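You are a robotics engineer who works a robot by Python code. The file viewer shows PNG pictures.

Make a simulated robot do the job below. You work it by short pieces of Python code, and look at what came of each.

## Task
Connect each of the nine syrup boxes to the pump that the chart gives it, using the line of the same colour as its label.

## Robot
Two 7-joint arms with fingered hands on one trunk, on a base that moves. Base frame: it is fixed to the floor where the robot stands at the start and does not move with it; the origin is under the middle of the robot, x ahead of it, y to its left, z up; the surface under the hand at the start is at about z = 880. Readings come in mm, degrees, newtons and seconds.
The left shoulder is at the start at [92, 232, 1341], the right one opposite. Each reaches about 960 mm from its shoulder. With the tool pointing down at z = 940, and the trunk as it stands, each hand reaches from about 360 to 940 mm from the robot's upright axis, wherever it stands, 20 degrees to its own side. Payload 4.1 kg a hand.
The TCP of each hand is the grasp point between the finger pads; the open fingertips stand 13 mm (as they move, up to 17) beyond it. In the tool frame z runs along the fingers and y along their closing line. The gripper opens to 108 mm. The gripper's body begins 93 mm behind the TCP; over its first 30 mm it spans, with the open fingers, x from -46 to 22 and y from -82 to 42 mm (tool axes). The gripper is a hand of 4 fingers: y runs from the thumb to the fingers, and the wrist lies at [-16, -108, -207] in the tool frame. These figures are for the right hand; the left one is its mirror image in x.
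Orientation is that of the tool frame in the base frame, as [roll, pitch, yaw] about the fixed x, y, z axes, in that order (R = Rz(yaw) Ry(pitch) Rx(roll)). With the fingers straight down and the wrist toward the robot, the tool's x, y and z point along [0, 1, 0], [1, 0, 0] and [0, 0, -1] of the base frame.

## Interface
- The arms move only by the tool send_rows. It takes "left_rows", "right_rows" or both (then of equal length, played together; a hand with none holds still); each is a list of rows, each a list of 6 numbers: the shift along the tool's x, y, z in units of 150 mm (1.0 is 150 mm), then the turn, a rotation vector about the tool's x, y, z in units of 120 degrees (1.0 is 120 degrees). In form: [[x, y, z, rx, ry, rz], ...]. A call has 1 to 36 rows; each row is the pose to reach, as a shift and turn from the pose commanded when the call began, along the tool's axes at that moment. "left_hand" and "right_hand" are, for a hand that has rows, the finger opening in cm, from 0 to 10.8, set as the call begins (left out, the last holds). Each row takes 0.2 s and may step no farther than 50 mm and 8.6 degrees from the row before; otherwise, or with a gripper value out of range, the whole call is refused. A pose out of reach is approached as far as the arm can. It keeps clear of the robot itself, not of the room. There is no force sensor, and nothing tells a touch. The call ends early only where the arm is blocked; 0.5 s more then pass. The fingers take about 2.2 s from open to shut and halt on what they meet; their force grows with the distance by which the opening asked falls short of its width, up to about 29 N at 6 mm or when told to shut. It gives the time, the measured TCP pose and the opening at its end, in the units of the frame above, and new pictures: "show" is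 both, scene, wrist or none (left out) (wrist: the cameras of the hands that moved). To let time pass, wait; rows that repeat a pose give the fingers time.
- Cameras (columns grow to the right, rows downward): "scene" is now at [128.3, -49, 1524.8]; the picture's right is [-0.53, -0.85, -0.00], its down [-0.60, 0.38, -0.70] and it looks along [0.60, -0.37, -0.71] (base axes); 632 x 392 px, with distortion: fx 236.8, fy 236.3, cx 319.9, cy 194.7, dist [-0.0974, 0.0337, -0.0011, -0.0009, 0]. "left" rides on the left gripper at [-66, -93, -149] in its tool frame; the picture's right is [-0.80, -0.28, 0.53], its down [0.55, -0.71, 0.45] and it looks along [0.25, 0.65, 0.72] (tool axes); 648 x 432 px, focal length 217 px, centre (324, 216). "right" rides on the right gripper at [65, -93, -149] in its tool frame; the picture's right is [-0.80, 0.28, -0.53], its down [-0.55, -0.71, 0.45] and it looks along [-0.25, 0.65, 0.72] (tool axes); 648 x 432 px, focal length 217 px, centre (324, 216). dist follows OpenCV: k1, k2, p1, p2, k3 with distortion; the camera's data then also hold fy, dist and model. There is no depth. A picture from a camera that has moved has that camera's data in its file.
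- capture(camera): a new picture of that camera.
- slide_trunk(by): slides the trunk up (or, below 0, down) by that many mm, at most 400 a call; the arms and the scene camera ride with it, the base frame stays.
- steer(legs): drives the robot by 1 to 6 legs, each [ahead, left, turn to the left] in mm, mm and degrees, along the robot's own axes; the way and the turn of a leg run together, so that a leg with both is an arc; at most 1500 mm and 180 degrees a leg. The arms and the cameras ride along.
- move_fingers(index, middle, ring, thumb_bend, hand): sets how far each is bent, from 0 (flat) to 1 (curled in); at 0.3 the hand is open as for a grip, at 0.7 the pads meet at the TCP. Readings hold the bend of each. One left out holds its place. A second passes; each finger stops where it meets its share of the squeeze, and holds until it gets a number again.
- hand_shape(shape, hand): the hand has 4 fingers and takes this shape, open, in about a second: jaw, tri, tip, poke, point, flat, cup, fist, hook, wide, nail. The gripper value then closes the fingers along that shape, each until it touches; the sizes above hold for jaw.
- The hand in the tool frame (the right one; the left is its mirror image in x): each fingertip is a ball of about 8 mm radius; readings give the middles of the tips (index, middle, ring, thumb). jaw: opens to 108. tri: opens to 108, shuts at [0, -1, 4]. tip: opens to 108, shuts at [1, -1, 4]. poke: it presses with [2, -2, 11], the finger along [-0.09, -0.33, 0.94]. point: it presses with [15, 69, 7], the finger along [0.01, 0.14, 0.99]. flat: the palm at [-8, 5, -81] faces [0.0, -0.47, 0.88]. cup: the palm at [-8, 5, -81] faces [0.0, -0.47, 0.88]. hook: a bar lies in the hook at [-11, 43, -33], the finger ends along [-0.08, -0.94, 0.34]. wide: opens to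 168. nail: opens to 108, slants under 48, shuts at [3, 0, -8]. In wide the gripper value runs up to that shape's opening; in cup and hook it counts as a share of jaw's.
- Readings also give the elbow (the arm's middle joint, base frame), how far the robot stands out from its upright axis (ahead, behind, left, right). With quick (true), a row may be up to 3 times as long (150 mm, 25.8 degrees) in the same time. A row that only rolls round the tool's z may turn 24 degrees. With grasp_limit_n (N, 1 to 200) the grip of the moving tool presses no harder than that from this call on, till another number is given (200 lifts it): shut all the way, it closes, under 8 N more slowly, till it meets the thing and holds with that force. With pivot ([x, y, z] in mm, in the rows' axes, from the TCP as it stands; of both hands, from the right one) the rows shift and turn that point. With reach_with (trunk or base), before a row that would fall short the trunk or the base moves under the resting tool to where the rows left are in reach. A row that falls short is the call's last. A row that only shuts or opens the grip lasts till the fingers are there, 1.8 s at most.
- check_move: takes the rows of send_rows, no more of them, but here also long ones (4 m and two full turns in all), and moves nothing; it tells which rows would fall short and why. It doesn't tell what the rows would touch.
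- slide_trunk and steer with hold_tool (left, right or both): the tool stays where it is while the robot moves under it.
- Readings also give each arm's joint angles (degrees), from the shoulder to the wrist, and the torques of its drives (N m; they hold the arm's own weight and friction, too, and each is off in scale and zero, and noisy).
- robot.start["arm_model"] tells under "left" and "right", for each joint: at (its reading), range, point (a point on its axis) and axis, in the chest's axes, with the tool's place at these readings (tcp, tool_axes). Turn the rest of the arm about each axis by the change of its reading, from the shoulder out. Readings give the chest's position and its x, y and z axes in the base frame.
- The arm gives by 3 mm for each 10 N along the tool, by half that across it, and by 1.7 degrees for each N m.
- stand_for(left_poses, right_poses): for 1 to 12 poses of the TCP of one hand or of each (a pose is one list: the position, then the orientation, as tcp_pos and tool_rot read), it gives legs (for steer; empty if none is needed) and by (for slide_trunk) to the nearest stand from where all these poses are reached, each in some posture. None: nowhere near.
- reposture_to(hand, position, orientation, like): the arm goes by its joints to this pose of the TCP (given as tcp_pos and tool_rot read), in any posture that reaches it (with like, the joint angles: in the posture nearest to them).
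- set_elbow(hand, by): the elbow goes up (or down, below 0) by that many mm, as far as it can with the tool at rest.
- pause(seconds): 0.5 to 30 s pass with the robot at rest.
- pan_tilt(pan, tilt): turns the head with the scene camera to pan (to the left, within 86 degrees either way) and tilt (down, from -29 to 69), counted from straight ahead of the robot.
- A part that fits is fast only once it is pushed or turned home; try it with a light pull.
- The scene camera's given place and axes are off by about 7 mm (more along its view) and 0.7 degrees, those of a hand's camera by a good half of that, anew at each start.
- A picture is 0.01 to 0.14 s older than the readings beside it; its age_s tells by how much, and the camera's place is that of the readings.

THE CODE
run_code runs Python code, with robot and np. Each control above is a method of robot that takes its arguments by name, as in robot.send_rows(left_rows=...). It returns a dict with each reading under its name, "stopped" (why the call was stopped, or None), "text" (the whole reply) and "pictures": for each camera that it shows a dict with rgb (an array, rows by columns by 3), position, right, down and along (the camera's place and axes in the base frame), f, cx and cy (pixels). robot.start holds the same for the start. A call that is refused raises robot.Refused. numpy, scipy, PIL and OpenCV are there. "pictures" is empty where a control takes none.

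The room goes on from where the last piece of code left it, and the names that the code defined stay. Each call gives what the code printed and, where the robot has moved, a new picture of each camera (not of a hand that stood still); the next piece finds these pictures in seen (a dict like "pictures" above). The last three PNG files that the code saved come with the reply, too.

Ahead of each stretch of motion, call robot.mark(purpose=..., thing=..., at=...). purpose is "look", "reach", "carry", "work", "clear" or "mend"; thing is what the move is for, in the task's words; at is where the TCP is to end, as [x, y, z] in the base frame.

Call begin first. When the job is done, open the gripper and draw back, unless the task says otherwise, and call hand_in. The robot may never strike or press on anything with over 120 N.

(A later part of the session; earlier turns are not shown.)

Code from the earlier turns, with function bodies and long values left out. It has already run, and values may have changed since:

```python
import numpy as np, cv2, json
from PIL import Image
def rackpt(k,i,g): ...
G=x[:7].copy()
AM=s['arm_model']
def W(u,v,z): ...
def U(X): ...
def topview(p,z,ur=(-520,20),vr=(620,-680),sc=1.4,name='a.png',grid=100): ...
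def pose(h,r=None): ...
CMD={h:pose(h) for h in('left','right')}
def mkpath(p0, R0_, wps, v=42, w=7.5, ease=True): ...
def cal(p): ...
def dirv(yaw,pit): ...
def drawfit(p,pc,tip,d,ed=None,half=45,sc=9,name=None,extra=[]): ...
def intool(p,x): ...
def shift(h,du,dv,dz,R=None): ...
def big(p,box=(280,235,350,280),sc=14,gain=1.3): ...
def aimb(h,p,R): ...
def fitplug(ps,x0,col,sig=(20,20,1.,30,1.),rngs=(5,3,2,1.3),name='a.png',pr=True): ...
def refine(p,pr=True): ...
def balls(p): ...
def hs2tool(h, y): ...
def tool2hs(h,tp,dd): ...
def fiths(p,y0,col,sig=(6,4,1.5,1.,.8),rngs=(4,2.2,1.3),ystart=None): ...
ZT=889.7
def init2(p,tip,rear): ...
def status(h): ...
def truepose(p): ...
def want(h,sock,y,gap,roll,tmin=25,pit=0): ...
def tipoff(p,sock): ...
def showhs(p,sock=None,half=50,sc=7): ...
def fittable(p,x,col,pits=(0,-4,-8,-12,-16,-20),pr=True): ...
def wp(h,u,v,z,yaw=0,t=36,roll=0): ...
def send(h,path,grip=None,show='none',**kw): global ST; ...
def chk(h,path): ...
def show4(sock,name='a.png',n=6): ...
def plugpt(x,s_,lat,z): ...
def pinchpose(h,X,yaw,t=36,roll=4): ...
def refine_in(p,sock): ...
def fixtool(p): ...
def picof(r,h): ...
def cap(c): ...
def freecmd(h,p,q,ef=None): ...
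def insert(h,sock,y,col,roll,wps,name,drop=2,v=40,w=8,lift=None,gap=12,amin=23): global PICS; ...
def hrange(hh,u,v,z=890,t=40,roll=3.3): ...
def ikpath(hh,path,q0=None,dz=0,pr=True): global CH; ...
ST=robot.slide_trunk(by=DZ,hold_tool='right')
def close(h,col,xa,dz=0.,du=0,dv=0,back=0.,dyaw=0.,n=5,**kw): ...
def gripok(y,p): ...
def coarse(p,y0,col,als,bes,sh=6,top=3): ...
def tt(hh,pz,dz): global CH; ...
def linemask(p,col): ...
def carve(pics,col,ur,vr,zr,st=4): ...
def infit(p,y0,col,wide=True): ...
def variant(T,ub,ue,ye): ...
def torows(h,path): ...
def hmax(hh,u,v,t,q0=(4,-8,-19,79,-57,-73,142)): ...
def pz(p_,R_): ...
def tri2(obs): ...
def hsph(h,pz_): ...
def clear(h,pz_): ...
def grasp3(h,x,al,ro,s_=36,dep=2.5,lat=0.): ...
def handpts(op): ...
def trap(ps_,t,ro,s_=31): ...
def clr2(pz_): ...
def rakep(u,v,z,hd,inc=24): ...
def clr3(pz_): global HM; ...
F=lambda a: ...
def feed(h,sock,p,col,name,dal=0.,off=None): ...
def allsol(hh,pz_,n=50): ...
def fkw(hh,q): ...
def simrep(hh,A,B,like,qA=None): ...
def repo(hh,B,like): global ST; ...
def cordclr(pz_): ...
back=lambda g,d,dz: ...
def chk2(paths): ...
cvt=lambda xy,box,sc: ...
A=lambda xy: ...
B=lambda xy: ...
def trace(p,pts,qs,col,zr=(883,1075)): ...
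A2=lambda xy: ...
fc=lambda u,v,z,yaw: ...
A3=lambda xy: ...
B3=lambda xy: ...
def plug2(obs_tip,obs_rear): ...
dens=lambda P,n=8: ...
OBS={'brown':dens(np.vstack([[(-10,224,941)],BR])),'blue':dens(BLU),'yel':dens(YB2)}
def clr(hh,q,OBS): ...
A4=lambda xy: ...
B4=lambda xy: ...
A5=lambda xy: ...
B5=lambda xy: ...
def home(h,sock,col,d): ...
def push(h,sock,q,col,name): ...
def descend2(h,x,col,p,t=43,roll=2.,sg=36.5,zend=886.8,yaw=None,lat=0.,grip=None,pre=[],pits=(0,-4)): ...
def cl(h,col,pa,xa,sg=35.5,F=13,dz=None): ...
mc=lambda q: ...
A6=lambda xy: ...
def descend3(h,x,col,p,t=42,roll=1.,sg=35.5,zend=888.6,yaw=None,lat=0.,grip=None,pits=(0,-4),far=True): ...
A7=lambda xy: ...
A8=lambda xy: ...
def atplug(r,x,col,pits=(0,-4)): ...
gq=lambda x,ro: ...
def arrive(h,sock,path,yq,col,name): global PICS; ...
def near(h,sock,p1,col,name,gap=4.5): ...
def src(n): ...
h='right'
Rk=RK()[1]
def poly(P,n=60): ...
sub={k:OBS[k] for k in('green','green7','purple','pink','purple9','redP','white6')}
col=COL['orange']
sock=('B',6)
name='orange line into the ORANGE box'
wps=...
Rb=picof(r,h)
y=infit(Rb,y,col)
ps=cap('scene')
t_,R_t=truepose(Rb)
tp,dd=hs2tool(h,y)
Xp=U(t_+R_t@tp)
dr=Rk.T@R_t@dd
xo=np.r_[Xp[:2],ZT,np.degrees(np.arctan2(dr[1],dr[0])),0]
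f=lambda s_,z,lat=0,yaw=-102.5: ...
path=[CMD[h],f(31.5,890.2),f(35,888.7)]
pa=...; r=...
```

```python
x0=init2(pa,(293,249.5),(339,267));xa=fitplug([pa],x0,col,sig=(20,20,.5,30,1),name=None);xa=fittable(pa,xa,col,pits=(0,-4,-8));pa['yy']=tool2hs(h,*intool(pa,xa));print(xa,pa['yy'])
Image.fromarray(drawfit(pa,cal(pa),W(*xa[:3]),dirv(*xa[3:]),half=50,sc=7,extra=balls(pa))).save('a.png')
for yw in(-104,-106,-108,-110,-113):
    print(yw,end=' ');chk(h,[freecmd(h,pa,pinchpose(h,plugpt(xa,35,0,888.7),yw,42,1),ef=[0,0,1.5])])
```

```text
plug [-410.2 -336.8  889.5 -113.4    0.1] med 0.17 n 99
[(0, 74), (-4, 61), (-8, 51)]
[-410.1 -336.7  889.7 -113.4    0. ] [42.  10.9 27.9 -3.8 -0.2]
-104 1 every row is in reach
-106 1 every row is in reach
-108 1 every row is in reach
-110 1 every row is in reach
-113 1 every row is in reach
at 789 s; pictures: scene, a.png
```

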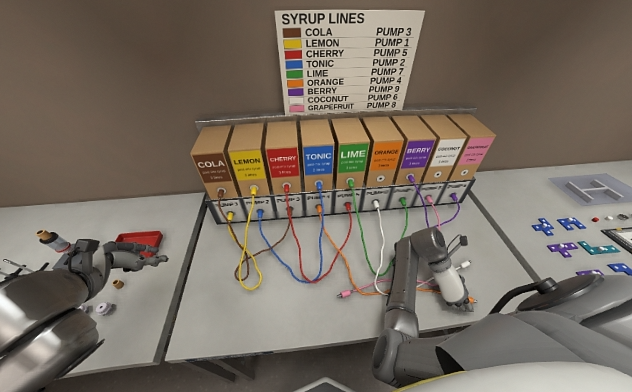

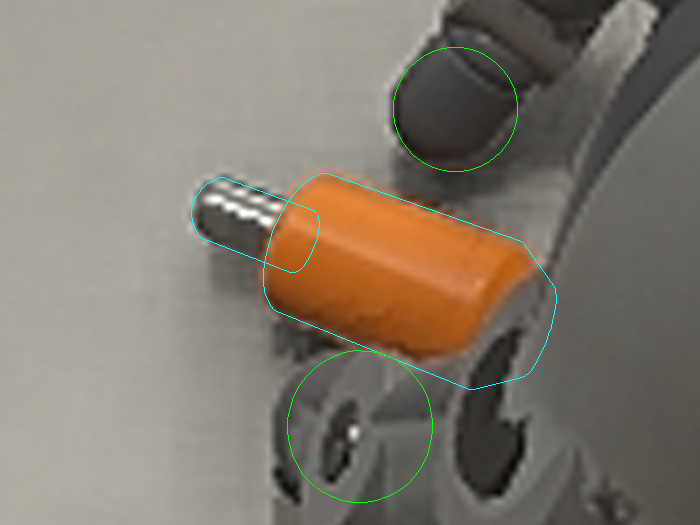

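```python
cB=U(rackpt(*sock,G));print(cB)
print(OBS['purple'][::max(1,len(OBS['purple'])//14)].round())
print(OBS['green'][::max(1,len(OBS['green'])//10)].round())
for ro in(50,60,70,80,90,100):
    for al in(42,):
        out=[]
        for gap in(10,-14):
            q=grasp3(h,np.r_[cB-[gap,0,0],0,0],al,ro,35,0.5);c_=clr(h,q,sub);out.append({k:v for k,v in c_.items() if v[0]<45})
        print(ro,al,out,tt(h,q,0))
```

```text
[   0.6 -111.9 1060.8]
[[ -10. -224. 1061.]
 [ -39. -226. 1059.]
 [ -60. -228. 1057.]
 [ -86. -238. 1042.]
 [-105. -245. 1030.]
 [-125. -256. 1001.]
 [-140. -265.  980.]
 [-160. -268.  949.]
 [-175. -270.  925.]
 [-189. -253.  905.]
 [-200. -240.  890.]
 [-177. -230.  890.]
 [-160. -222.  890.]
 [-142. -244.  899.]]
[[ -10.    0. 1061.]
 [ -36.    2. 1059.]
 [ -61.    3. 1055.]
 [ -96.    4. 1046.]
 [-118.    1. 1033.]
 [-140.   -1. 1020.]
 [-167.   -7. 1002.]
 [-187.  -12.  987.]
 [-206.  -17.  972.]
 [-232.  -25.  951.]
 [-250.  -34.  933.]
 [-271.  -46.  912.]]
50 42 [{'purple': (44, 8), 'rack': (36, 5)}, {'purple': (40, 8), 'rack': (12, 5)}] [ 27   0  39 104  -2 -96 102] e0 m19
60 42 [{'purple': (42, 8), 'rack': (36, 5)}, {'purple': (35, 9), 'rack': (12, 5)}] [ 23   5  37 105  13 -97 112] e0 m18
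70 42 [{'purple': (38, 9), 'rack': (36, 5)}, {'purple': (26, 9), 'rack': (12, 5)}] [ 17  12  32 104  30 -94 123] e0 m21
80 42 [{'purple': (33, 9), 'rack': (36, 5)}, {'purple': (23, 9), 'rack': (12, 5)}] [ 12  18  29 103  45 -88 131] e0 m27
90 42 [{'purple': (33, 9), 'rack': (36, 5)}, {'purple': (24, 15), 'rack': (12, 5)}] [  9  23  27 100  58 -81 134] e0 m34
100 42 [{'purple': (28, 15), 'rack': (36, 5)}, {'purple': (15, 15), 'rack': (12, 5)}] [  7  26  26  96  71 -75 135] e0 m37
at 789 s; pictures: none, as the robot has not moved
```

```python
robot.mark(purpose='mend',thing='orange line: deeper pinch on its plug',at=list(map(float,plugpt(xa,35,0,888.7))))
xo=xa.copy();f=lambda s_,z,lat,yaw:freecmd(h,pa,pinchpose(h,plugpt(xo,s_,lat,z),yaw,42,1),ef=[0,0,1.5])
r=send(h,[f(31.5,890,-1,-108),f(35,888.9,0,-112)],show='wrist');status(h);pa,xa=atplug(r,xo,col)
gq=lambda x,ro:grasp3(h,np.array(x,float),42,ro,35,.5)
def orpath(yq=None,ro=90):
    pre=gq([*(cB-[10,0,0]),0,0],ro) if yq is None else aimb(h,*want(h,sock,yq,10,ro))
    return mkpath(*CMD[h],[gq([-405,-328,915,-106,10],4),gq([-380,-298,975,-86,24],16),gq([-322,-250,1030,-56,28],42),gq([-230,-180,1062,-28,22],70),gq([-120,-128,1066,-9,10],ro-3),gq([-40,-113,1062,-1,2],ro),pre],v=44,w=8.2)
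path=orpath();print(len(path),[mc(q) for q in path]);ikpath(h,path);chk(h,path)
```

```text
r 2 rows err [ 0.8 -2.5  2.5] open 27.8 q [  26   -9   72   78  -72 -105  172]
pinch [-395.7 -307.8  890.5] [[0.1, 22.0, 4.2], [-9.0, -4.0, -51.8], [-27.0, -7.7, -60.0], [-1.6, -22.4, 3.7]] [7.41, 2.45, -2.78, 5.2, 0.06, -0.71, -0.29] t 790.0
[(0, 81), (-4, 85)]
plug [-410.  -334.9  888.7 -116.2   -4. ] in hand [45.8  4.2 34.4 -1.3  0.3]
by size [42.   2.6 34.5 -1.  -0.5]
25 [4, 14, 27, 37, 46, 53, 61, 69, 75, 79, 83, 86, 92, 98, 102, 106, 108, 111, 116, 118, 104, 83, 53, 39, 33]
max err 67 bad rows [0, 1, 2, 3, 4, 5, 6, 7, 8, 9, 10, 11] min margin 2 last [2, 29, 21, 105, 63, -74, 140]
25 right hand would fall short: row 2, 3, 4, 5, 6, 7, 8, 9, 10, 11, 12, 13, 14, 15, 16, 17, 18, 19, 20, 21, 22, 23, 24, 25 (row 2: joint 7 at its end (1 is at the shoulder); short by 9.0 mm and 5.0 degrees; another posture of the arm reaches the last pose; with reach_with the robot looks for a place from which the rows are in reach)
at 790 s; pictures: scene, right, a.png
```

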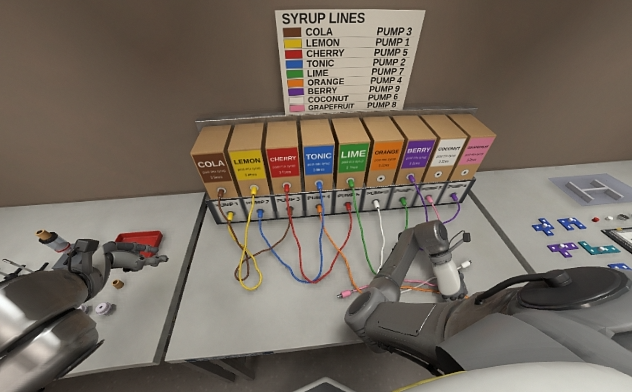

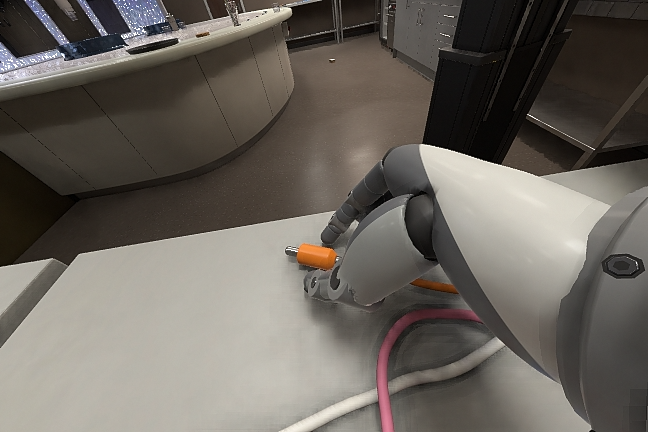

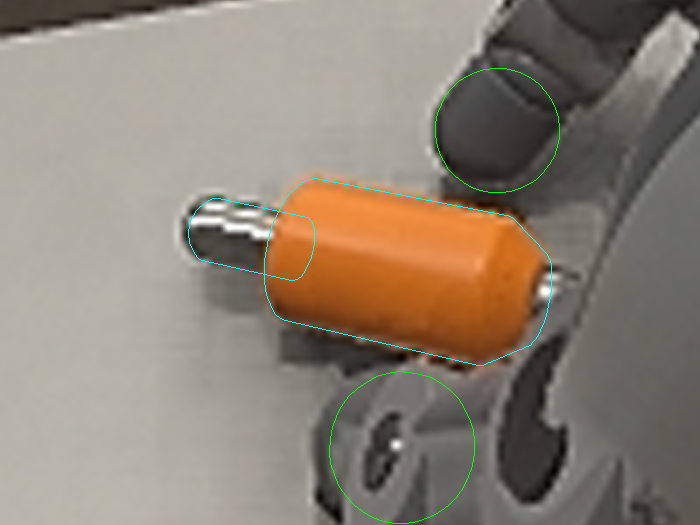

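```python
def orpath(yq=None,ro=90,A=None):
    pre=gq([*(cB-[10,0,0]),0,0],ro) if yq is None else aimb(h,*want(h,sock,yq,10,ro))
    return mkpath(*CMD[h],[gq(*a) for a in A]+[gq([-120,-128,1066,-9,10],ro-5),gq([-40,-113,1062,-1,2],ro),pre],v=44,w=8.2)
cands=[[([-404,-333,912,-102,0],1),([-378,-305,968,-76,12],6),([-318,-252,1026,-46,22],28),([-228,-180,1060,-22,20],62)],
       [([-404,-333,912,-102,2],1),([-378,-305,968,-76,18],6),([-318,-252,1026,-48,26],30),([-228,-180,1060,-24,22],62)],
       [([-404,-333,912,-100,0],1),([-378,-305,968,-70,12],3),([-318,-252,1026,-40,20],22),([-228,-180,1060,-18,18],56)]]
for A in cands:
    path=orpath(A=A);print(len(path));ikpath(h,path);chk(h,path)
```

```text
24
max err 15 bad rows [3, 4] min margin 2 last [2, 29, 21, 105, 63, -74, 140]
24 right hand would fall short: row 4, 5, 6, 7, 8, 9, 10, 11, 12, 13, 14, 15, 16, 17, 18, 19, 20 (row 4: the arm would meet the robot's body; short by 10.0 mm and 5.0 degrees; another posture of the arm reaches the last pose; with reach_with the robot looks for a place from which the rows are in reach)
25
max err 9 bad rows [3, 4] min margin 2 last [2, 29, 21, 105, 63, -74, 140]
25 right hand would fall short: row 4, 5, 6, 7, 8, 9, 10, 11, 12, 13, 14, 15, 16, 17, 18, 19, 20 (row 4: the arm would meet the robot's body; short by 14.0 mm and 8.0 degrees; another posture of the arm reaches the last pose; with reach_with the robot looks for a place from which the rows are in reach)
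25
max err 14 bad rows [3, 4] min margin 2 last [2, 29, 21, 105, 63, -74, 140]
25 right hand would fall short: row 4, 6, 7, 8, 9, 10, 11, 12, 13, 14, 15, 16, 17, 18, 19, 20, 21 (row 4: the arm would meet the robot's body; short by 10.0 mm and 6.0 degrees; another posture of the arm reaches the last pose; with reach_with the robot looks for a place from which the rows are in reach)
at 790 s; pictures: scene
```

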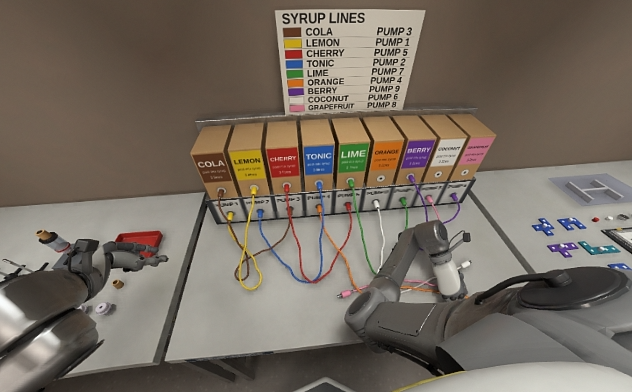

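```python
import itertools
def chkq(h,path):
    if len(path)>36: path=[path[i] for i in np.linspace(0,len(path)-1,36).astype(int)]
    t=robot.check_move(**{h+'_rows':torows(h,path)})['text'];return t.startswith('every row is in reach'),t.split('\n')[0]
import re
for p2,p3,u2,y2 in itertools.product((0,6),(8,16),(-370,-345),(-80,-68)):
    A=[([-400,-335,912,-102,0],1),([u2,-312,960,y2,p2],5),([u2+62,-262,1018,y2+30,p3],24),([-215,-185,1056,-22,16],58)]
    path=orpath(A=A);ok,t=chkq(h,path);print(p2,p3,u2,y2,len(path),ok,re.findall(r'\(row.*?degrees',t)[:1])
```

```text
0 8 -370 -80 23 False ["(row 8: the arm would meet the robot's body; short by 8.0 mm and 4.0 degrees"]
0 8 -370 -68 24 False ["(row 8: the arm would meet the robot's body; short by 4.0 mm and 2.0 degrees"]
0 8 -345 -80 23 False ["(row 9: the arm would meet the robot's body; short by 15.0 mm and 8.0 degrees"]
0 8 -345 -68 24 False ["(row 9: the arm would meet the robot's body; short by 10.0 mm and 5.0 degrees"]
0 16 -370 -80 24 False ["(row 5: the arm would meet the robot's body; short by 8.0 mm and 3.0 degrees"]
0 16 -370 -68 24 False ["(row 8: the arm would meet the robot's body; short by 6.0 mm and 4.0 degrees"]
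0 16 -345 -80 24 False ["(row 9: the arm would meet the robot's body; short by 14.0 mm and 8.0 degrees"]
0 16 -345 -68 24 False ["(row 9: the arm would meet the robot's body; short by 14.0 mm and 8.0 degrees"]
6 8 -370 -80 23 False ["(row 4: the arm would meet the robot's body; short by 4.0 mm and 2.0 degrees"]
6 8 -370 -68 24 False ["(row 4: the arm would meet the robot's body; short by 3.0 mm and 2.0 degrees"]
6 8 -345 -80 23 False ["(row 5: the arm would meet the robot's body; short by 15.0 mm and 5.0 degrees"]
6 8 -345 -68 24 False ["(row 5: the arm would meet the robot's body; short by 13.0 mm and 8.0 degrees"]
6 16 -370 -80 24 False ["(row 4: the arm would meet the robot's body; short by 8.0 mm and 3.0 degrees"]
6 16 -370 -68 24 False ["(row 7: the arm would meet the robot's body; short by 14.0 mm and 10.0 degrees"]
6 16 -345 -80 24 False ["(row 4: the arm would meet the robot's body; short by 8.0 mm and 2.0 degrees"]
6 16 -345 -68 24 False ["(row 6: the arm would meet the robot's body; short by 13.0 mm and 8.0 degrees"]
at 790 s; pictures: scene
```

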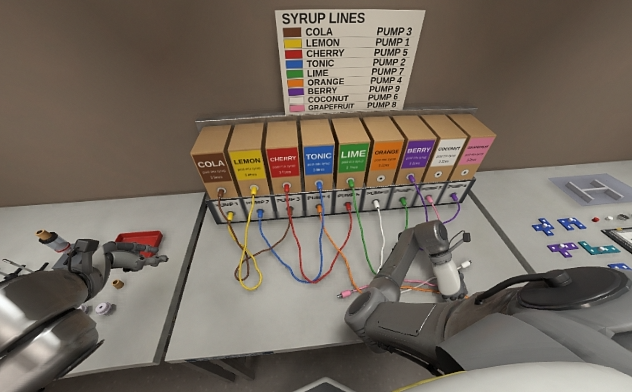

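```python
print(ST.get('right_elbow'),[k for k in ST if 'elbow' in k])
for z2,y2,v3,y3,r3,z3 in itertools.product((935,955),(-75,-60),(-300,-270),(-45,-30),(5,25),(1000,)):
    A=[([-400,-335,908,-102,0],1),([-372,-325,z2,y2,0],2),([-305,v3,z3,y3,8],r3),([-210,-195,1050,-20,14],52)]
    path=orpath(A=A);ok,t=chkq(h,path);print(z2,y2,v3,y3,r3,len(path),ok,re.findall(r'\(row.*?degrees',t)[:1])
```

```text
[245.1, -201.9, 1074.7] ['left_elbow', 'right_elbow']
935 -75 -300 -45 5 25 False ["(row 6: the arm would meet the robot's body; short by 12.0 mm and 7.0 degrees"]
935 -75 -300 -45 25 24 False ["(row 9: the arm would meet the robot's body; short by 13.0 mm and 6.0 degrees"]
935 -75 -300 -30 5 26 False ["(row 6: the arm would meet the robot's body; short by 9.0 mm and 7.0 degrees"]
935 -75 -300 -30 25 24 False ["(row 9: the arm would meet the robot's body; short by 10.0 mm and 8.0 degrees"]
935 -75 -270 -45 5 25 False ["(row 6: the arm would meet the robot's body; short by 13.0 mm and 7.0 degrees"]
935 -75 -270 -45 25 24 False ["(row 9: the arm would meet the robot's body; short by 17.0 mm and 7.0 degrees"]
935 -75 -270 -30 5 26 False ["(row 6: the arm would meet the robot's body; short by 10.0 mm and 7.0 degrees"]
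935 -75 -270 -30 25 24 False ["(row 9: the arm would meet the robot's body; short by 11.0 mm and 8.0 degrees"]
935 -60 -300 -45 5 25 False ["(row 6: the arm would meet the robot's body; short by 4.0 mm and 8.0 degrees"]
935 -60 -300 -45 25 24 False ["(row 9: the arm would meet the robot's body; short by 15.0 mm and 5.0 degrees"]
935 -60 -300 -30 5 26 False ["(row 9: the arm would meet the robot's body; short by 13.0 mm and 5.0 degrees"]
935 -60 -300 -30 25 24 False ["(row 9: the arm would meet the robot's body; short by 11.0 mm and 6.0 degrees"]
935 -60 -270 -45 5 25 False ["(row 8: the arm would meet the robot's body; short by 4.0 mm and 1.0 degrees"]
935 -60 -270 -45 25 24 False ["(row 9: the arm would meet the robot's body; short by 21.0 mm and 6.0 degrees"]
935 -60 -270 -30 5 26 False ["(row 9: the arm would meet the robot's body; short by 16.0 mm and 6.0 degrees"]
935 -60 -270 -30 25 24 False ["(row 9: the arm would meet the robot's body; short by 11.0 mm and 6.0 degrees"]
955 -75 -300 -45 5 25 False ["(row 9: the arm would meet the robot's body; short by 6.0 mm and 3.0 degrees"]
955 -75 -300 -45 25 24 False ["(row 9: the arm would meet the robot's body; short by 10.0 mm and 6.0 degrees"]
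955 -75 -300 -30 5 26 False ["(row 9: the arm would meet the robot's body; short by 3.0 mm and 3.0 degrees"]
955 -75 -300 -30 25 24 False ["(row 9: the arm would meet the robot's body; short by 6.0 mm and 7.0 degrees"]
955 -75 -270 -45 5 25 False ["(row 6: the arm would meet the robot's body; short by 6.0 mm and 3.0 degrees"]
955 -75 -270 -45 25 24 False ["(row 9: the arm would meet the robot's body; short by 14.0 mm and 7.0 degrees"]
955 -75 -270 -30 5 26 False ["(row 9: the arm would meet the robot's body; short by 9.0 mm and 6.0 degrees"]
955 -75 -270 -30 25 24 False ["(row 9: the arm would meet the robot's body; short by 8.0 mm and 8.0 degrees"]
955 -60 -300 -45 5 25 False ["(row 9: the arm would meet the robot's body; short by 26.0 mm and 5.0 degrees"]
955 -60 -300 -45 25 24 False ["(row 9: the arm would meet the robot's body; short by 10.0 mm and 4.0 degrees"]
955 -60 -300 -30 5 26 False ["(row 9: the arm would meet the robot's body; short by 13.0 mm and 7.0 degrees"]
955 -60 -300 -30 25 24 False ["(row 9: the arm would meet the robot's body; short by 9.0 mm and 7.0 degrees"]
955 -60 -270 -45 5 25 False ["(row 9: the arm would meet the robot's body; short by 30.0 mm and 5.0 degrees"]
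955 -60 -270 -45 25 24 False ["(row 9: the arm would meet the robot's body; short by 12.0 mm and 4.0 degrees"]
955 -60 -270 -30 5 26 False ["(row 9: the arm would meet the robot's body; short by 15.0 mm and 7.0 degrees"]
955 -60 -270 -30 25 24 False ["(row 9: the arm would meet the robot's body; short by 11.0 mm and 7.0 degrees"]
at 790 s; pictures: scene
```

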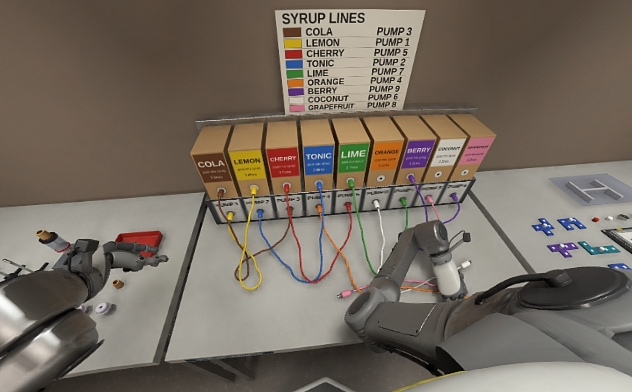

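```python
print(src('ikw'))
A=[([-404,-333,912,-102,0],1),([-378,-305,968,-76,12],6),([-318,-252,1026,-46,22],28),([-228,-180,1060,-22,20],62)]
path=orpath(A=A)
o=ikpath(h,path)
for a_ in o[:16]: print(round(a_[0]),round(a_[1]),a_[2])
print(np.array(AM[h]['range']))
pre=gq([*(cB-[10,0,0]),0,0],90)
for v_,w_ in((30,5.5),(20,4)):
    pth=mkpath(*CMD[h],[gq(*a) for a in A],v=v_,w=w_);print(len(pth),chkq(h,pth)[1][:250])
```

```text
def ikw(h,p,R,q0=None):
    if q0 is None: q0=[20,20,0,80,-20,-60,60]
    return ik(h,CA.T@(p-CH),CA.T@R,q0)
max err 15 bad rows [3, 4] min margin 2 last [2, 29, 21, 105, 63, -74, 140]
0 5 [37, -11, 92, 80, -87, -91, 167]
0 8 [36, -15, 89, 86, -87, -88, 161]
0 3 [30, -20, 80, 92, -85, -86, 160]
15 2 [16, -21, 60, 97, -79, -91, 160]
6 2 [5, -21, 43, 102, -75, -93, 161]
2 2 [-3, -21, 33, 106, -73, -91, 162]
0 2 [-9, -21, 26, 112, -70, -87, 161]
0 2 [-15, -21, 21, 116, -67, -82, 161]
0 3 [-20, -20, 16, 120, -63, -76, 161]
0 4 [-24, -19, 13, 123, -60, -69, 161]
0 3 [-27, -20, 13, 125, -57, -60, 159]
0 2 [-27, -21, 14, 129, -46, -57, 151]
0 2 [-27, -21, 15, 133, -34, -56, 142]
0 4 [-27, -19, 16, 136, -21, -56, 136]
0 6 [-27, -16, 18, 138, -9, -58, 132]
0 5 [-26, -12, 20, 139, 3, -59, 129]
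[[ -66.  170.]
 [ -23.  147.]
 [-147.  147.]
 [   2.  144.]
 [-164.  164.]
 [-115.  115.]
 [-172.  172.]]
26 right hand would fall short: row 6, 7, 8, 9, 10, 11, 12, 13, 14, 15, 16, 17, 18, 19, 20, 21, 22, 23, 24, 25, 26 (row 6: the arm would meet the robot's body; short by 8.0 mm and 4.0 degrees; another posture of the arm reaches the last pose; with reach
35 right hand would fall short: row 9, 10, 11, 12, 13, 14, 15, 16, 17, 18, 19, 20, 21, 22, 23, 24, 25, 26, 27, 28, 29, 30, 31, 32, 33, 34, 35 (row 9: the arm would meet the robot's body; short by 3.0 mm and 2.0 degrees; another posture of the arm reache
at 790 s; pictures: scene
```

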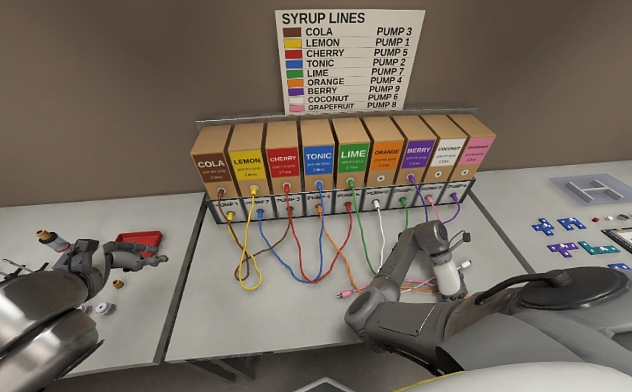

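```python
def orpath(yq=None,ro=90,A=None):
    pre=gq([*(cB-[10,0,0]),0,0],ro) if yq is None else aimb(h,*want(h,sock,yq,10,ro))
    return mkpath(*CMD[h],[gq(*a) for a in A]+[gq([-40,-114,1061,-1,2],ro),pre],v=44,w=8.2)
good=[]
for p2,r2,y2,u2,p3,r3 in itertools.product((0,8),(8,20),(-65,),(-280,),(5,15),(35,50)):
    A=[([-398,-338,910,-103,0],1),([-345,-340,938,-92,0],2),([u2,-305,978,y2,p2],r2),([-190,-220,1025,-30,p3],r3),([-105,-140,1055,-11,8],76)]
    path=orpath(A=A);ok,t=chkq(h,path);print(p2,r2,y2,u2,p3,r3,len(path),ok,re.findall(r'\(row.*?degrees',t)[:1])
    if ok: good.append(A)
```

```text
0 8 -65 -280 5 35 22 True []
0 8 -65 -280 5 50 22 True []
0 8 -65 -280 15 35 23 False ["(row 10: the arm would meet the robot's body; short by 9.0 mm and 4.0 degrees"]
0 8 -65 -280 15 50 23 False ["(row 11: the arm would meet the robot's body; short by 6.0 mm and 4.0 degrees"]
0 20 -65 -280 5 35 22 True []
0 20 -65 -280 5 50 22 True []
0 20 -65 -280 15 35 23 False ["(row 10: the arm would meet the robot's body; short by 6.0 mm and 2.0 degrees"]
0 20 -65 -280 15 50 22 True []
8 8 -65 -280 5 35 23 False ["(row 7: the arm would meet the robot's body; short by 6.0 mm and 3.0 degrees"]
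8 8 -65 -280 5 50 22 True []
8 8 -65 -280 15 35 23 False ["(row 10: the arm would meet the robot's body; short by 15.0 mm and 6.0 degrees"]
8 8 -65 -280 15 50 23 False ["(row 7: the arm would meet the robot's body; short by 7.0 mm and 3.0 degrees"]
8 20 -65 -280 5 35 23 False ["(row 10: the arm would meet the robot's body; short by 18.0 mm and 6.0 degrees"]
8 20 -65 -280 5 50 22 False ["(row 9: the arm would meet the robot's body; short by 6.0 mm and 3.0 degrees"]
8 20 -65 -280 15 35 23 False ["(row 9: the arm would meet the robot's body; short by 10.0 mm and 4.0 degrees"]
8 20 -65 -280 15 50 23 False ["(row 10: the arm would meet the robot's body; short by 14.0 mm and 7.0 degrees"]
at 790 s; pictures: scene
```

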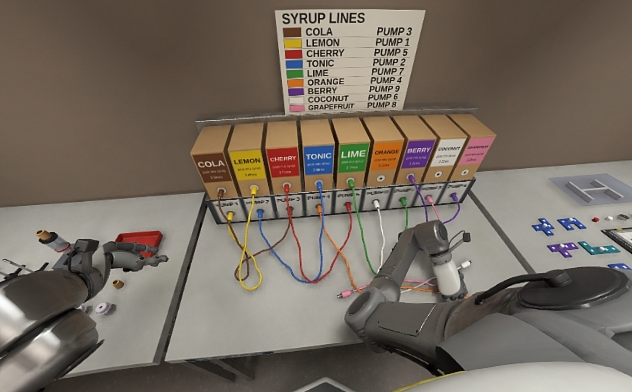

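```python
A=[([-398,-338,910,-103,0],1),([-345,-340,938,-92,0],2),([-280,-303,980,-65,0],20),([-190,-215,1030,-30,5],50),([-105,-138,1058,-11,6],76)]
path=orpath(A=A);print([min((v[0],k) for k,v in clr(h,q,sub).items()) for q in path])
pa['yy'][1]=2.5
Rb,y=cl(h,col,pa,xa,sg=34.5,dz=0.2)
```

```text
[(6, 'table'), (22, 'table'), (43, 'table'), (56, 'table'), (66, 'table'), (72, 'pink'), (78, 'pink'), (77, 'pink'), (78, 'pink'), (82, 'pink'), (89, 'pink'), (98, 'pink'), (94, 'purple'), (94, 'purple'), (94, 'purple'), (92, 'purple'), (84, 'purple'), (69, 'purple'), (49, 'purple'), (39, 'purple'), (33, 'purple')]
r 4 rows err [ 1.3 -1.5  2.6] open 12.5 q [  26   -9   72   78  -73 -105  172]
pinch [-394.7 -306.3  890.8] [[0.6, 12.9, 3.6], [-9.2, -3.6, -60.8], [-26.9, -6.3, -70.2], [0.0, -15.3, 3.2]] [7.78, 3.77, -3.01, 6.44, -0.48, -0.51, -0.09] t 792.1
in hand [47.3 -0.2 35.9 -1.6  1.2] [(49, 47.3)] hrel 0.7
at 792 s; pictures: scene, right, b.png
```

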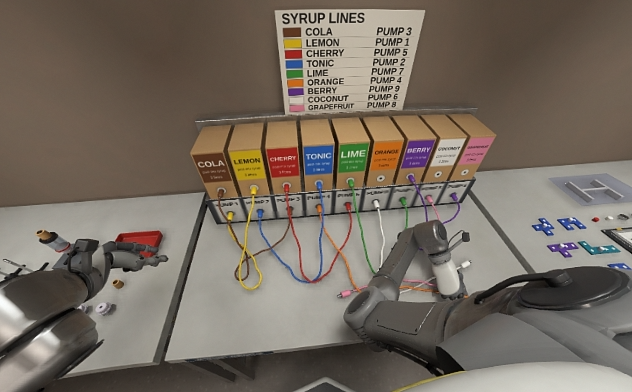

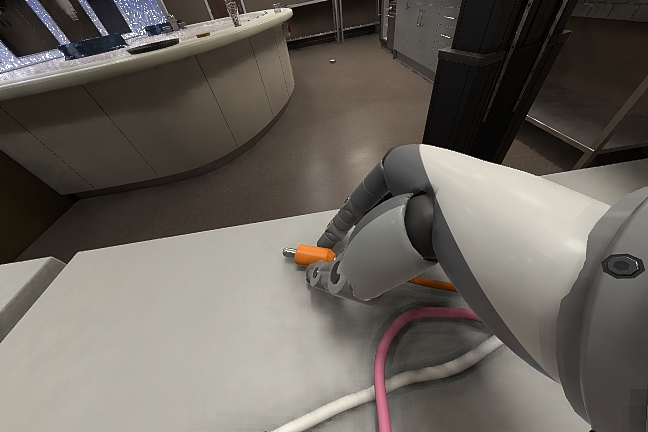

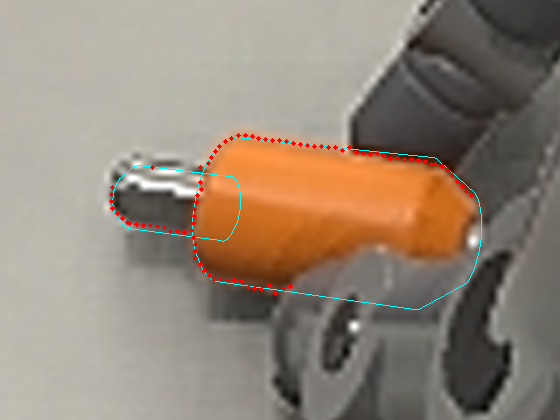

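```python
y1=infit(Rb,np.array([42,0,35.5,-1.6,0.3]),col);print(y1,Rb['alts'])
yq=np.array([40,0,y1[2],y1[3],y1[4]])
path=orpath(yq,90,A);ok=chk(h,path)
if ok: p1=arrive(h,sock,path,yq,col,name)
```

```text
[42.7  0.1 36.  -1.6  0. ] [(79, 42.7)]
21 every row is in reach
r 21 rows err [1.4 0.7 0.8] open 11.6 q [  77   15  129   87  -37 -104   48]
sockets B6 v [0.1, 0.88, -0.11, -0.07, 0.01, -0.02]
t 797.7 y [33.4 -3.6 36.5 -1.8 -0.5] score [(67, 40.0), (66, 38.7), (77, 33.4)] tip off [-8.2 -0.5  2.8] [-6.5  3.8]
[[1.3, 12.2, 4.3], [0.0, -15.3, 3.2]]
at 798 s; pictures: scene, right, a.png
```

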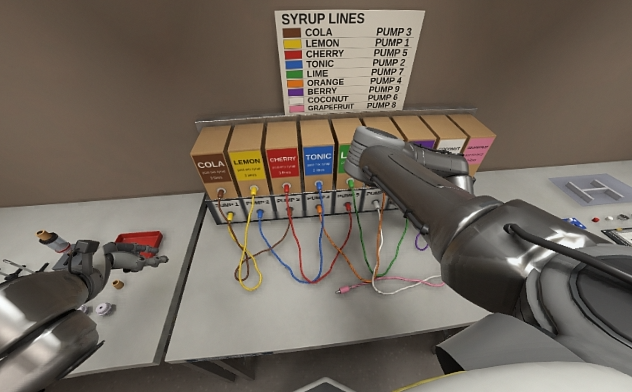

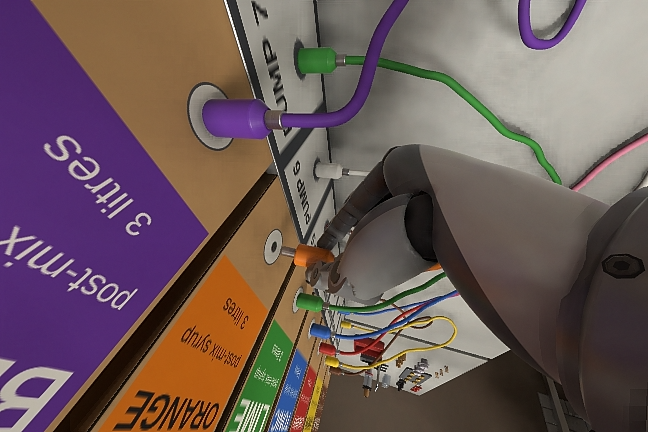

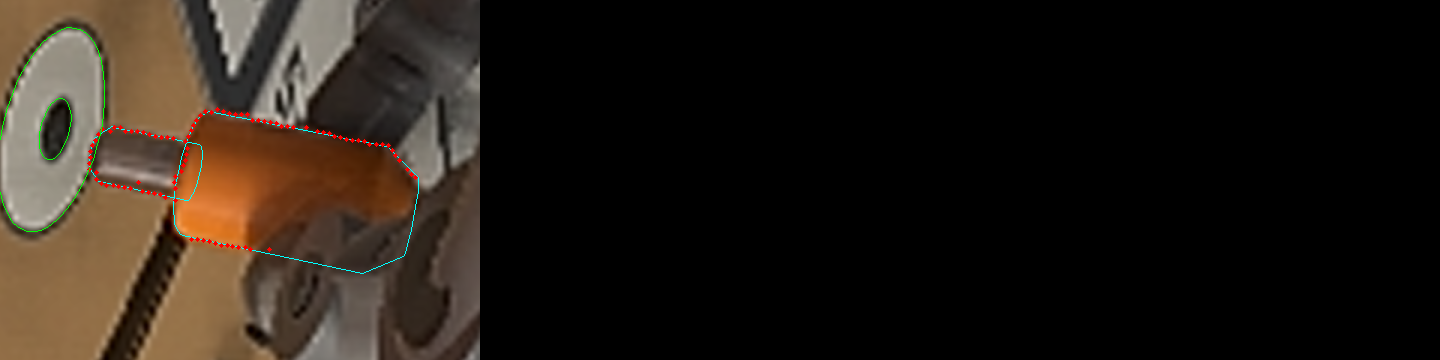

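```python
q=near(h,sock,p1,col,name);show4(sock);print(q['tips'][[0,3]],ST['right_joint angles'],clr(h,CMD[h],sub))
```

```text
r 2 rows err [ 0.4 -1.1  1.2] open 12.2 q [  75   17  125   80  -41 -106   51]
t 799.5 y [22.5 -8.8 37.  -2.8 -1.5] score [(69, 25.2), (72, 22.5), (69, 26.2)] tip off [-6.  -8.3  5.2] [-11.4   5.5]
[-0.3  0.7 -0.2 -0.1 -0.  -0. ]
[[  2.5  11.8   3.8]
 [  0.1 -16.2   2.7]] [75.2, 16.8, 125.4, 80.3, -40.9, -105.8, 50.7] {'green': (108, 0), 'green7': (89, 8), 'purple': (19, 9), 'pink': (148, 15), 'purple9': (144, 9), 'redP': (139, 5), 'white6': (78, 6), 'table': (133, 7), 'rack': (33, 0)}
at 800 s; pictures: scene, right, a.png
```

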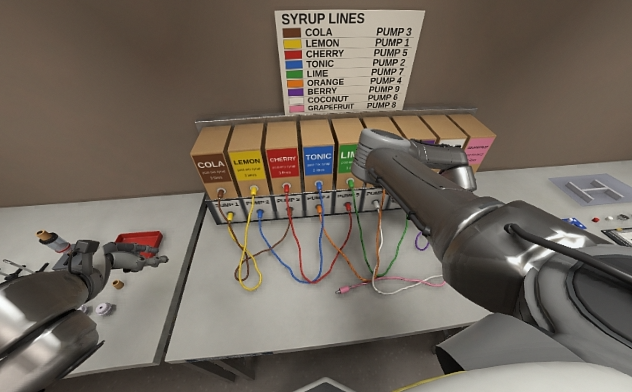

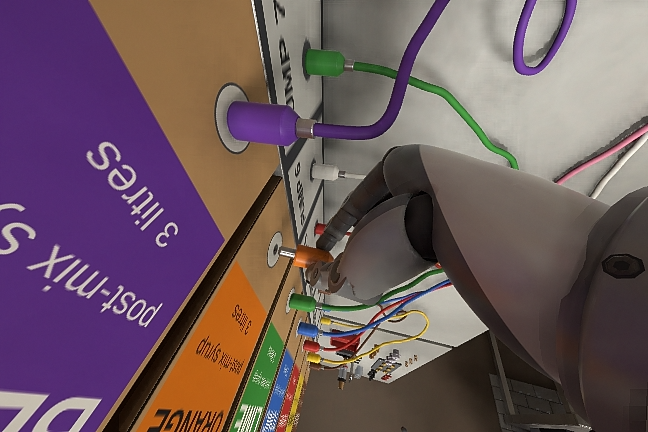

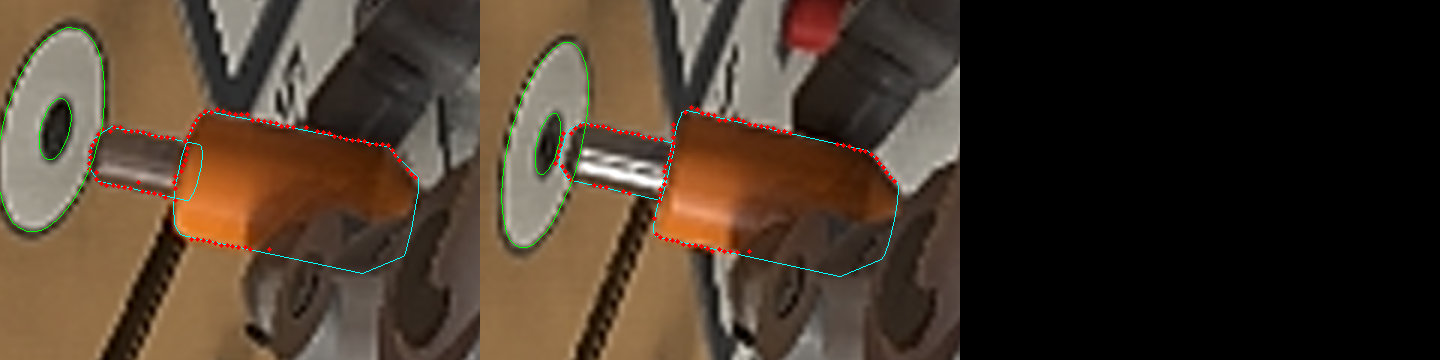

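```python
y_=q['y'].copy()
for al in(14,17,20,23,26,29,32):
    qq=dict(q);yy=fiths(qq,[al,y_[1]-(22.5-al)*.5,y_[2],q['tips'][[0,3],1].mean()-.5,y_[4]],col,sig=(.2,6,3,.3,1.5));print(al,yy,round(qq['score']),*tipoff(qq,sock))
Image.fromarray(big(q,(260,228,345,290),14,1.5)).save('b.png')
ps=cap('scene');Image.fromarray(big(ps,(320,170,470,310),7,1.1)).save('c.png')
pl=cap('left');Image.fromarray(cv2.resize(pl['rgb'],None,fx=2,fy=2,interpolation=cv2.INTER_LANCZOS4)).save('a.png')
```

```text
14 [ 14.  -13.6  36.9  -2.6  -1.9] 66 [ -7.7 -13.    8.1] [-19.7  10.5]
17 [ 17.  -12.   37.2  -2.7  -1.7] 66 [ -6.8 -11.5   7.2] [-16.7   8.7]
20 [ 20.  -10.3  37.1  -2.7  -1.7] 72 [-6.3 -9.7  6. ] [-13.8   7. ]
23 [23.  -8.2 36.9 -2.7 -2. ] 74 [-6.  -7.5  4.6] [-10.9   4.9]
26 [26.  -6.5 36.8 -2.7 -1.9] 70 [-5.8 -5.7  3.5] [-8.   3.1]
29 [28.9 -4.9 36.9 -2.9 -1.7] 65 [-5.6 -4.1  2.6] [-5.1  1.4]
32 [31.9 -2.8 36.9 -2.8 -1.8] 56 [-5.5 -2.1  1.2] [-2.1 -0.6]
at 804 s; pictures: b.png, c.png, a.png
```

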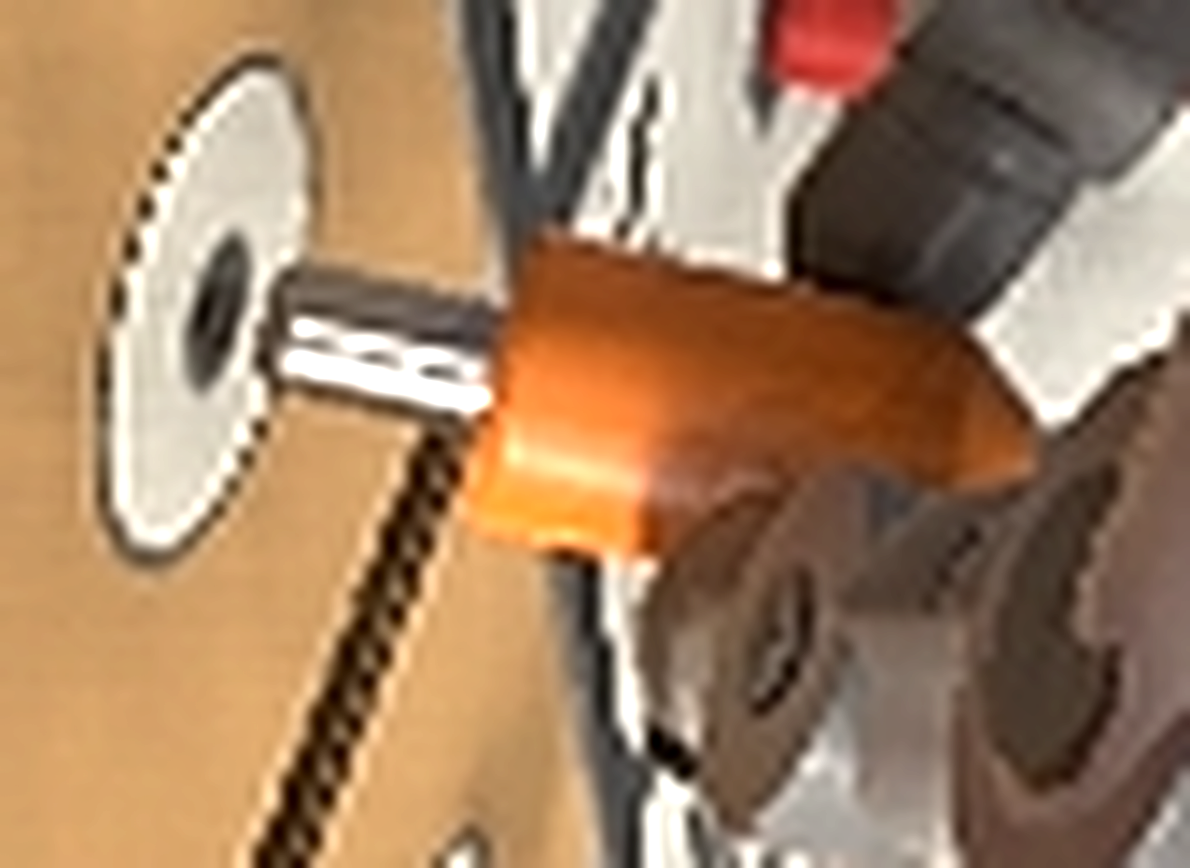

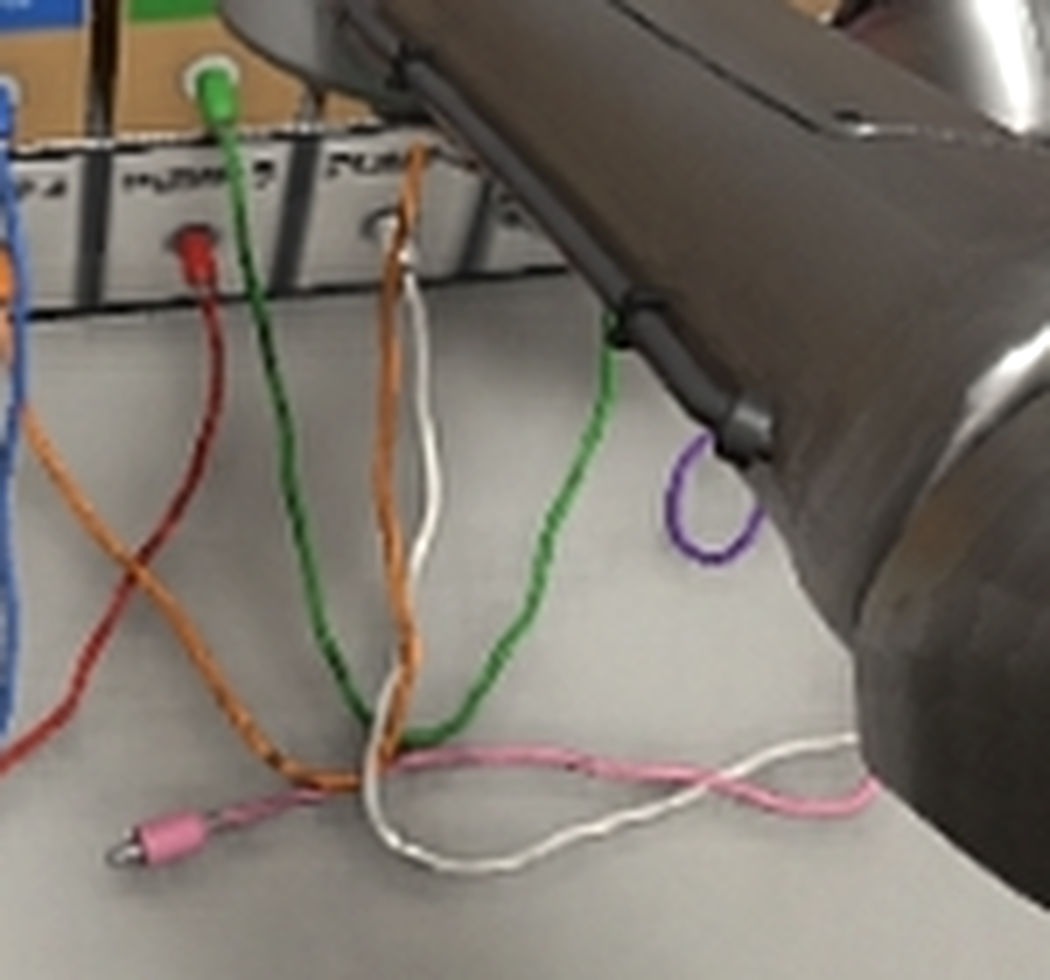

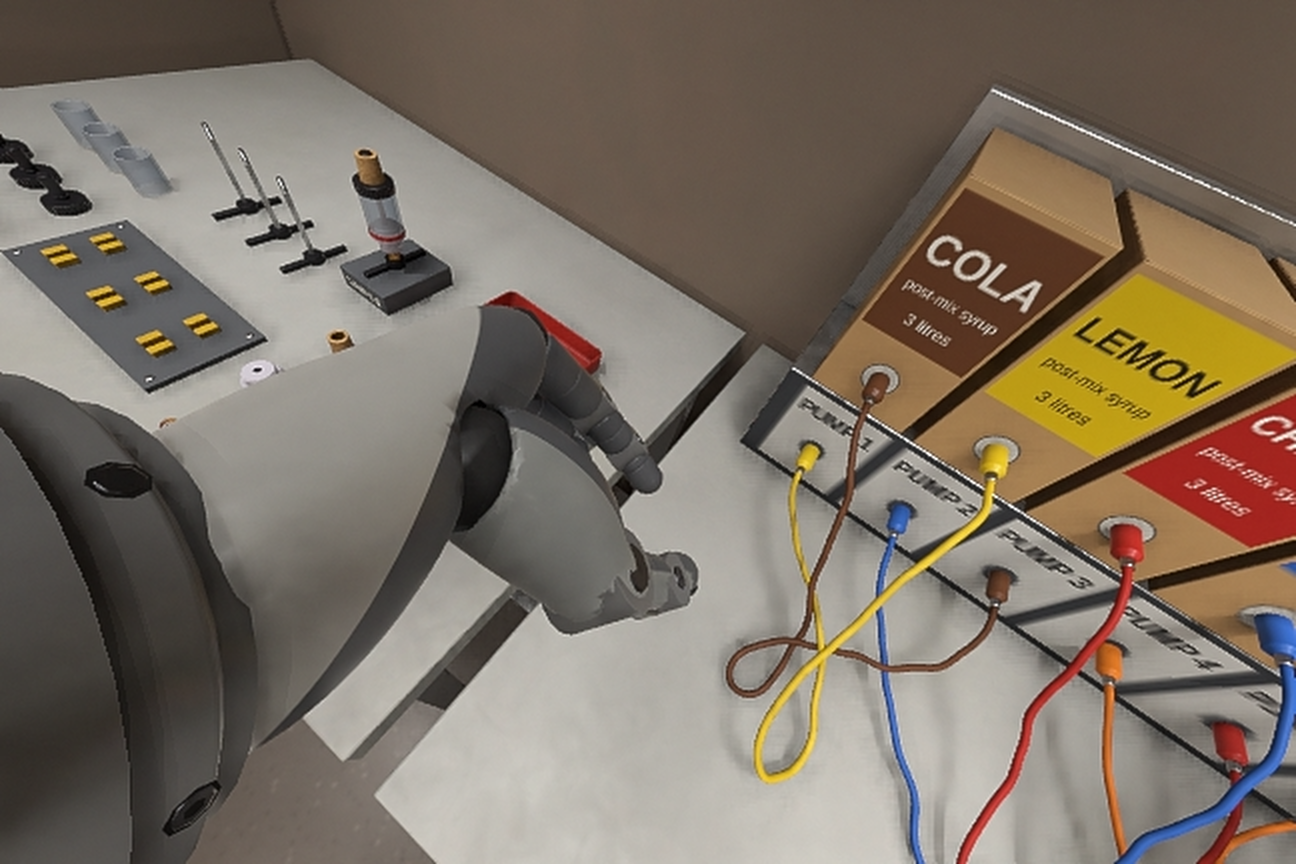

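```python
def scanal(q,als,y_):
    out=[]
    for al in als:
        qq=dict(q);yy=fiths(qq,[al,y_[1]-(y_[0]-al)*.55,y_[2],q['tips'][[0,3],1].mean()-.5,y_[4]],col,sig=(.2,6,3,.3,1.5));out.append((qq['score'],yy));print(al,yy,round(qq['score']),*tipoff(qq,sock))
    return out
r=robot.capture(camera='right');print([k for k in r.keys()][:30])
q2=r['pictures']['right'];q2['cam']='right';q2['tool']=pose(h);q2['tips']=np.array(r.get('right_fingertips',ST['right_fingertips']));q2['cmd']=CMD[h];q2['t']=r.get('time_s',0);fixtool(q2);refine_in(q2,sock);print(q2['tips'][[0,3]],q2['t'])
o=scanal(q2,(14,17,20,23,26),q['y'])
Image.fromarray(np.hstack([big(q,(260,228,345,290),9,1.5),big(q2,(260,228,345,290),9,1.5)])).save('b.png')
```

```text
['stopped', 'text', 'taken', 'pictures']
[[  2.5  11.8   3.8]
 [  0.1 -16.2   2.7]] 0
14 [ 14.  -13.8  37.4  -2.8  -3.2] 11 [ -6.6 -10.5   8.6] [-19.7  10.7]
17 [ 17.  -12.   37.5  -2.8  -3.3] 11 [-5.7 -8.6  7.4] [-16.8   8.8]
20 [ 20.  -10.1  37.5  -2.7  -1.9] 10 [-5.6 -8.2  6.1] [-13.8   6.9]
23 [23.  -9.4 37.8 -2.8 -2.3] 10 [-4.9 -5.9  5.6] [-10.9   6.1]
26 [26.  -7.5 38.  -2.7 -2. ] 10 [-4.4 -4.4  4.4] [-7.9  4.2]
at 804 s; pictures: b.png
```

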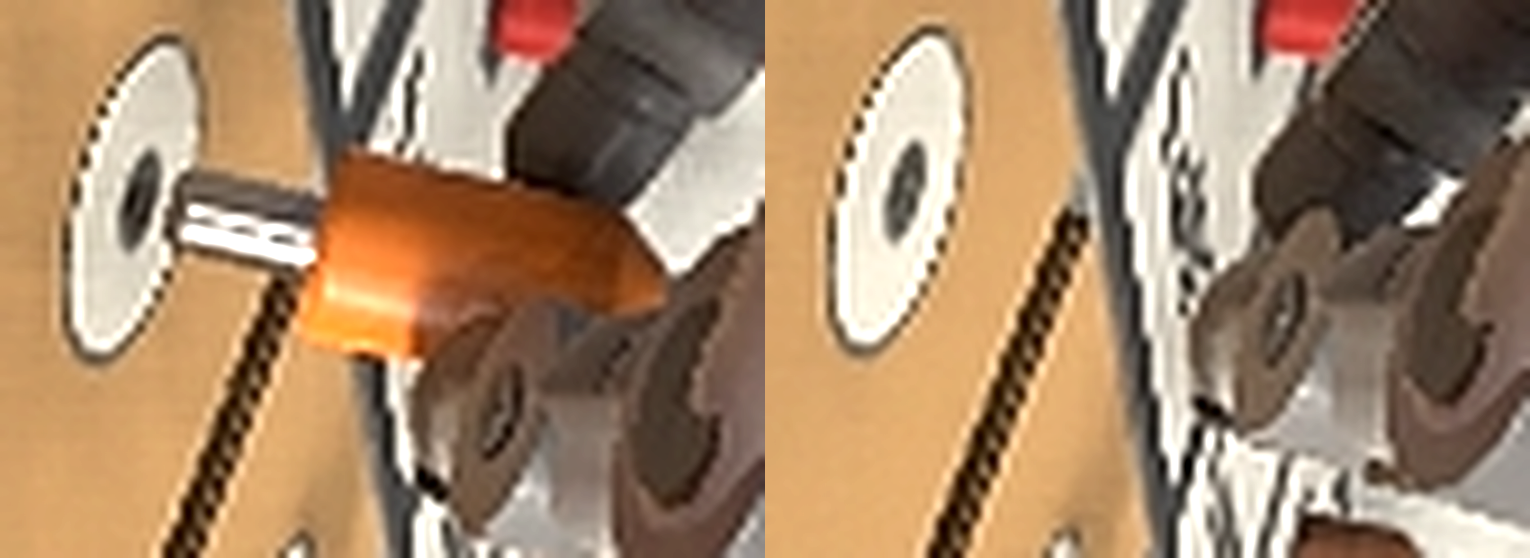

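```python
ps=cap('scene');refine(ps,False);im=topview(cal(ps),886,ur=(-470,20),vr=(200,-450),sc=2.2,name='c.png')
Image.fromarray(cv2.resize(q2['rgb'],None,fx=2,fy=2,interpolation=cv2.INTER_LANCZOS4)).save('a.png')
Image.fromarray(big(ps,(320,170,470,310),7,1.1)).save('b.png')
```

```text
at 804 s; pictures: c.png, a.png, b.png
```

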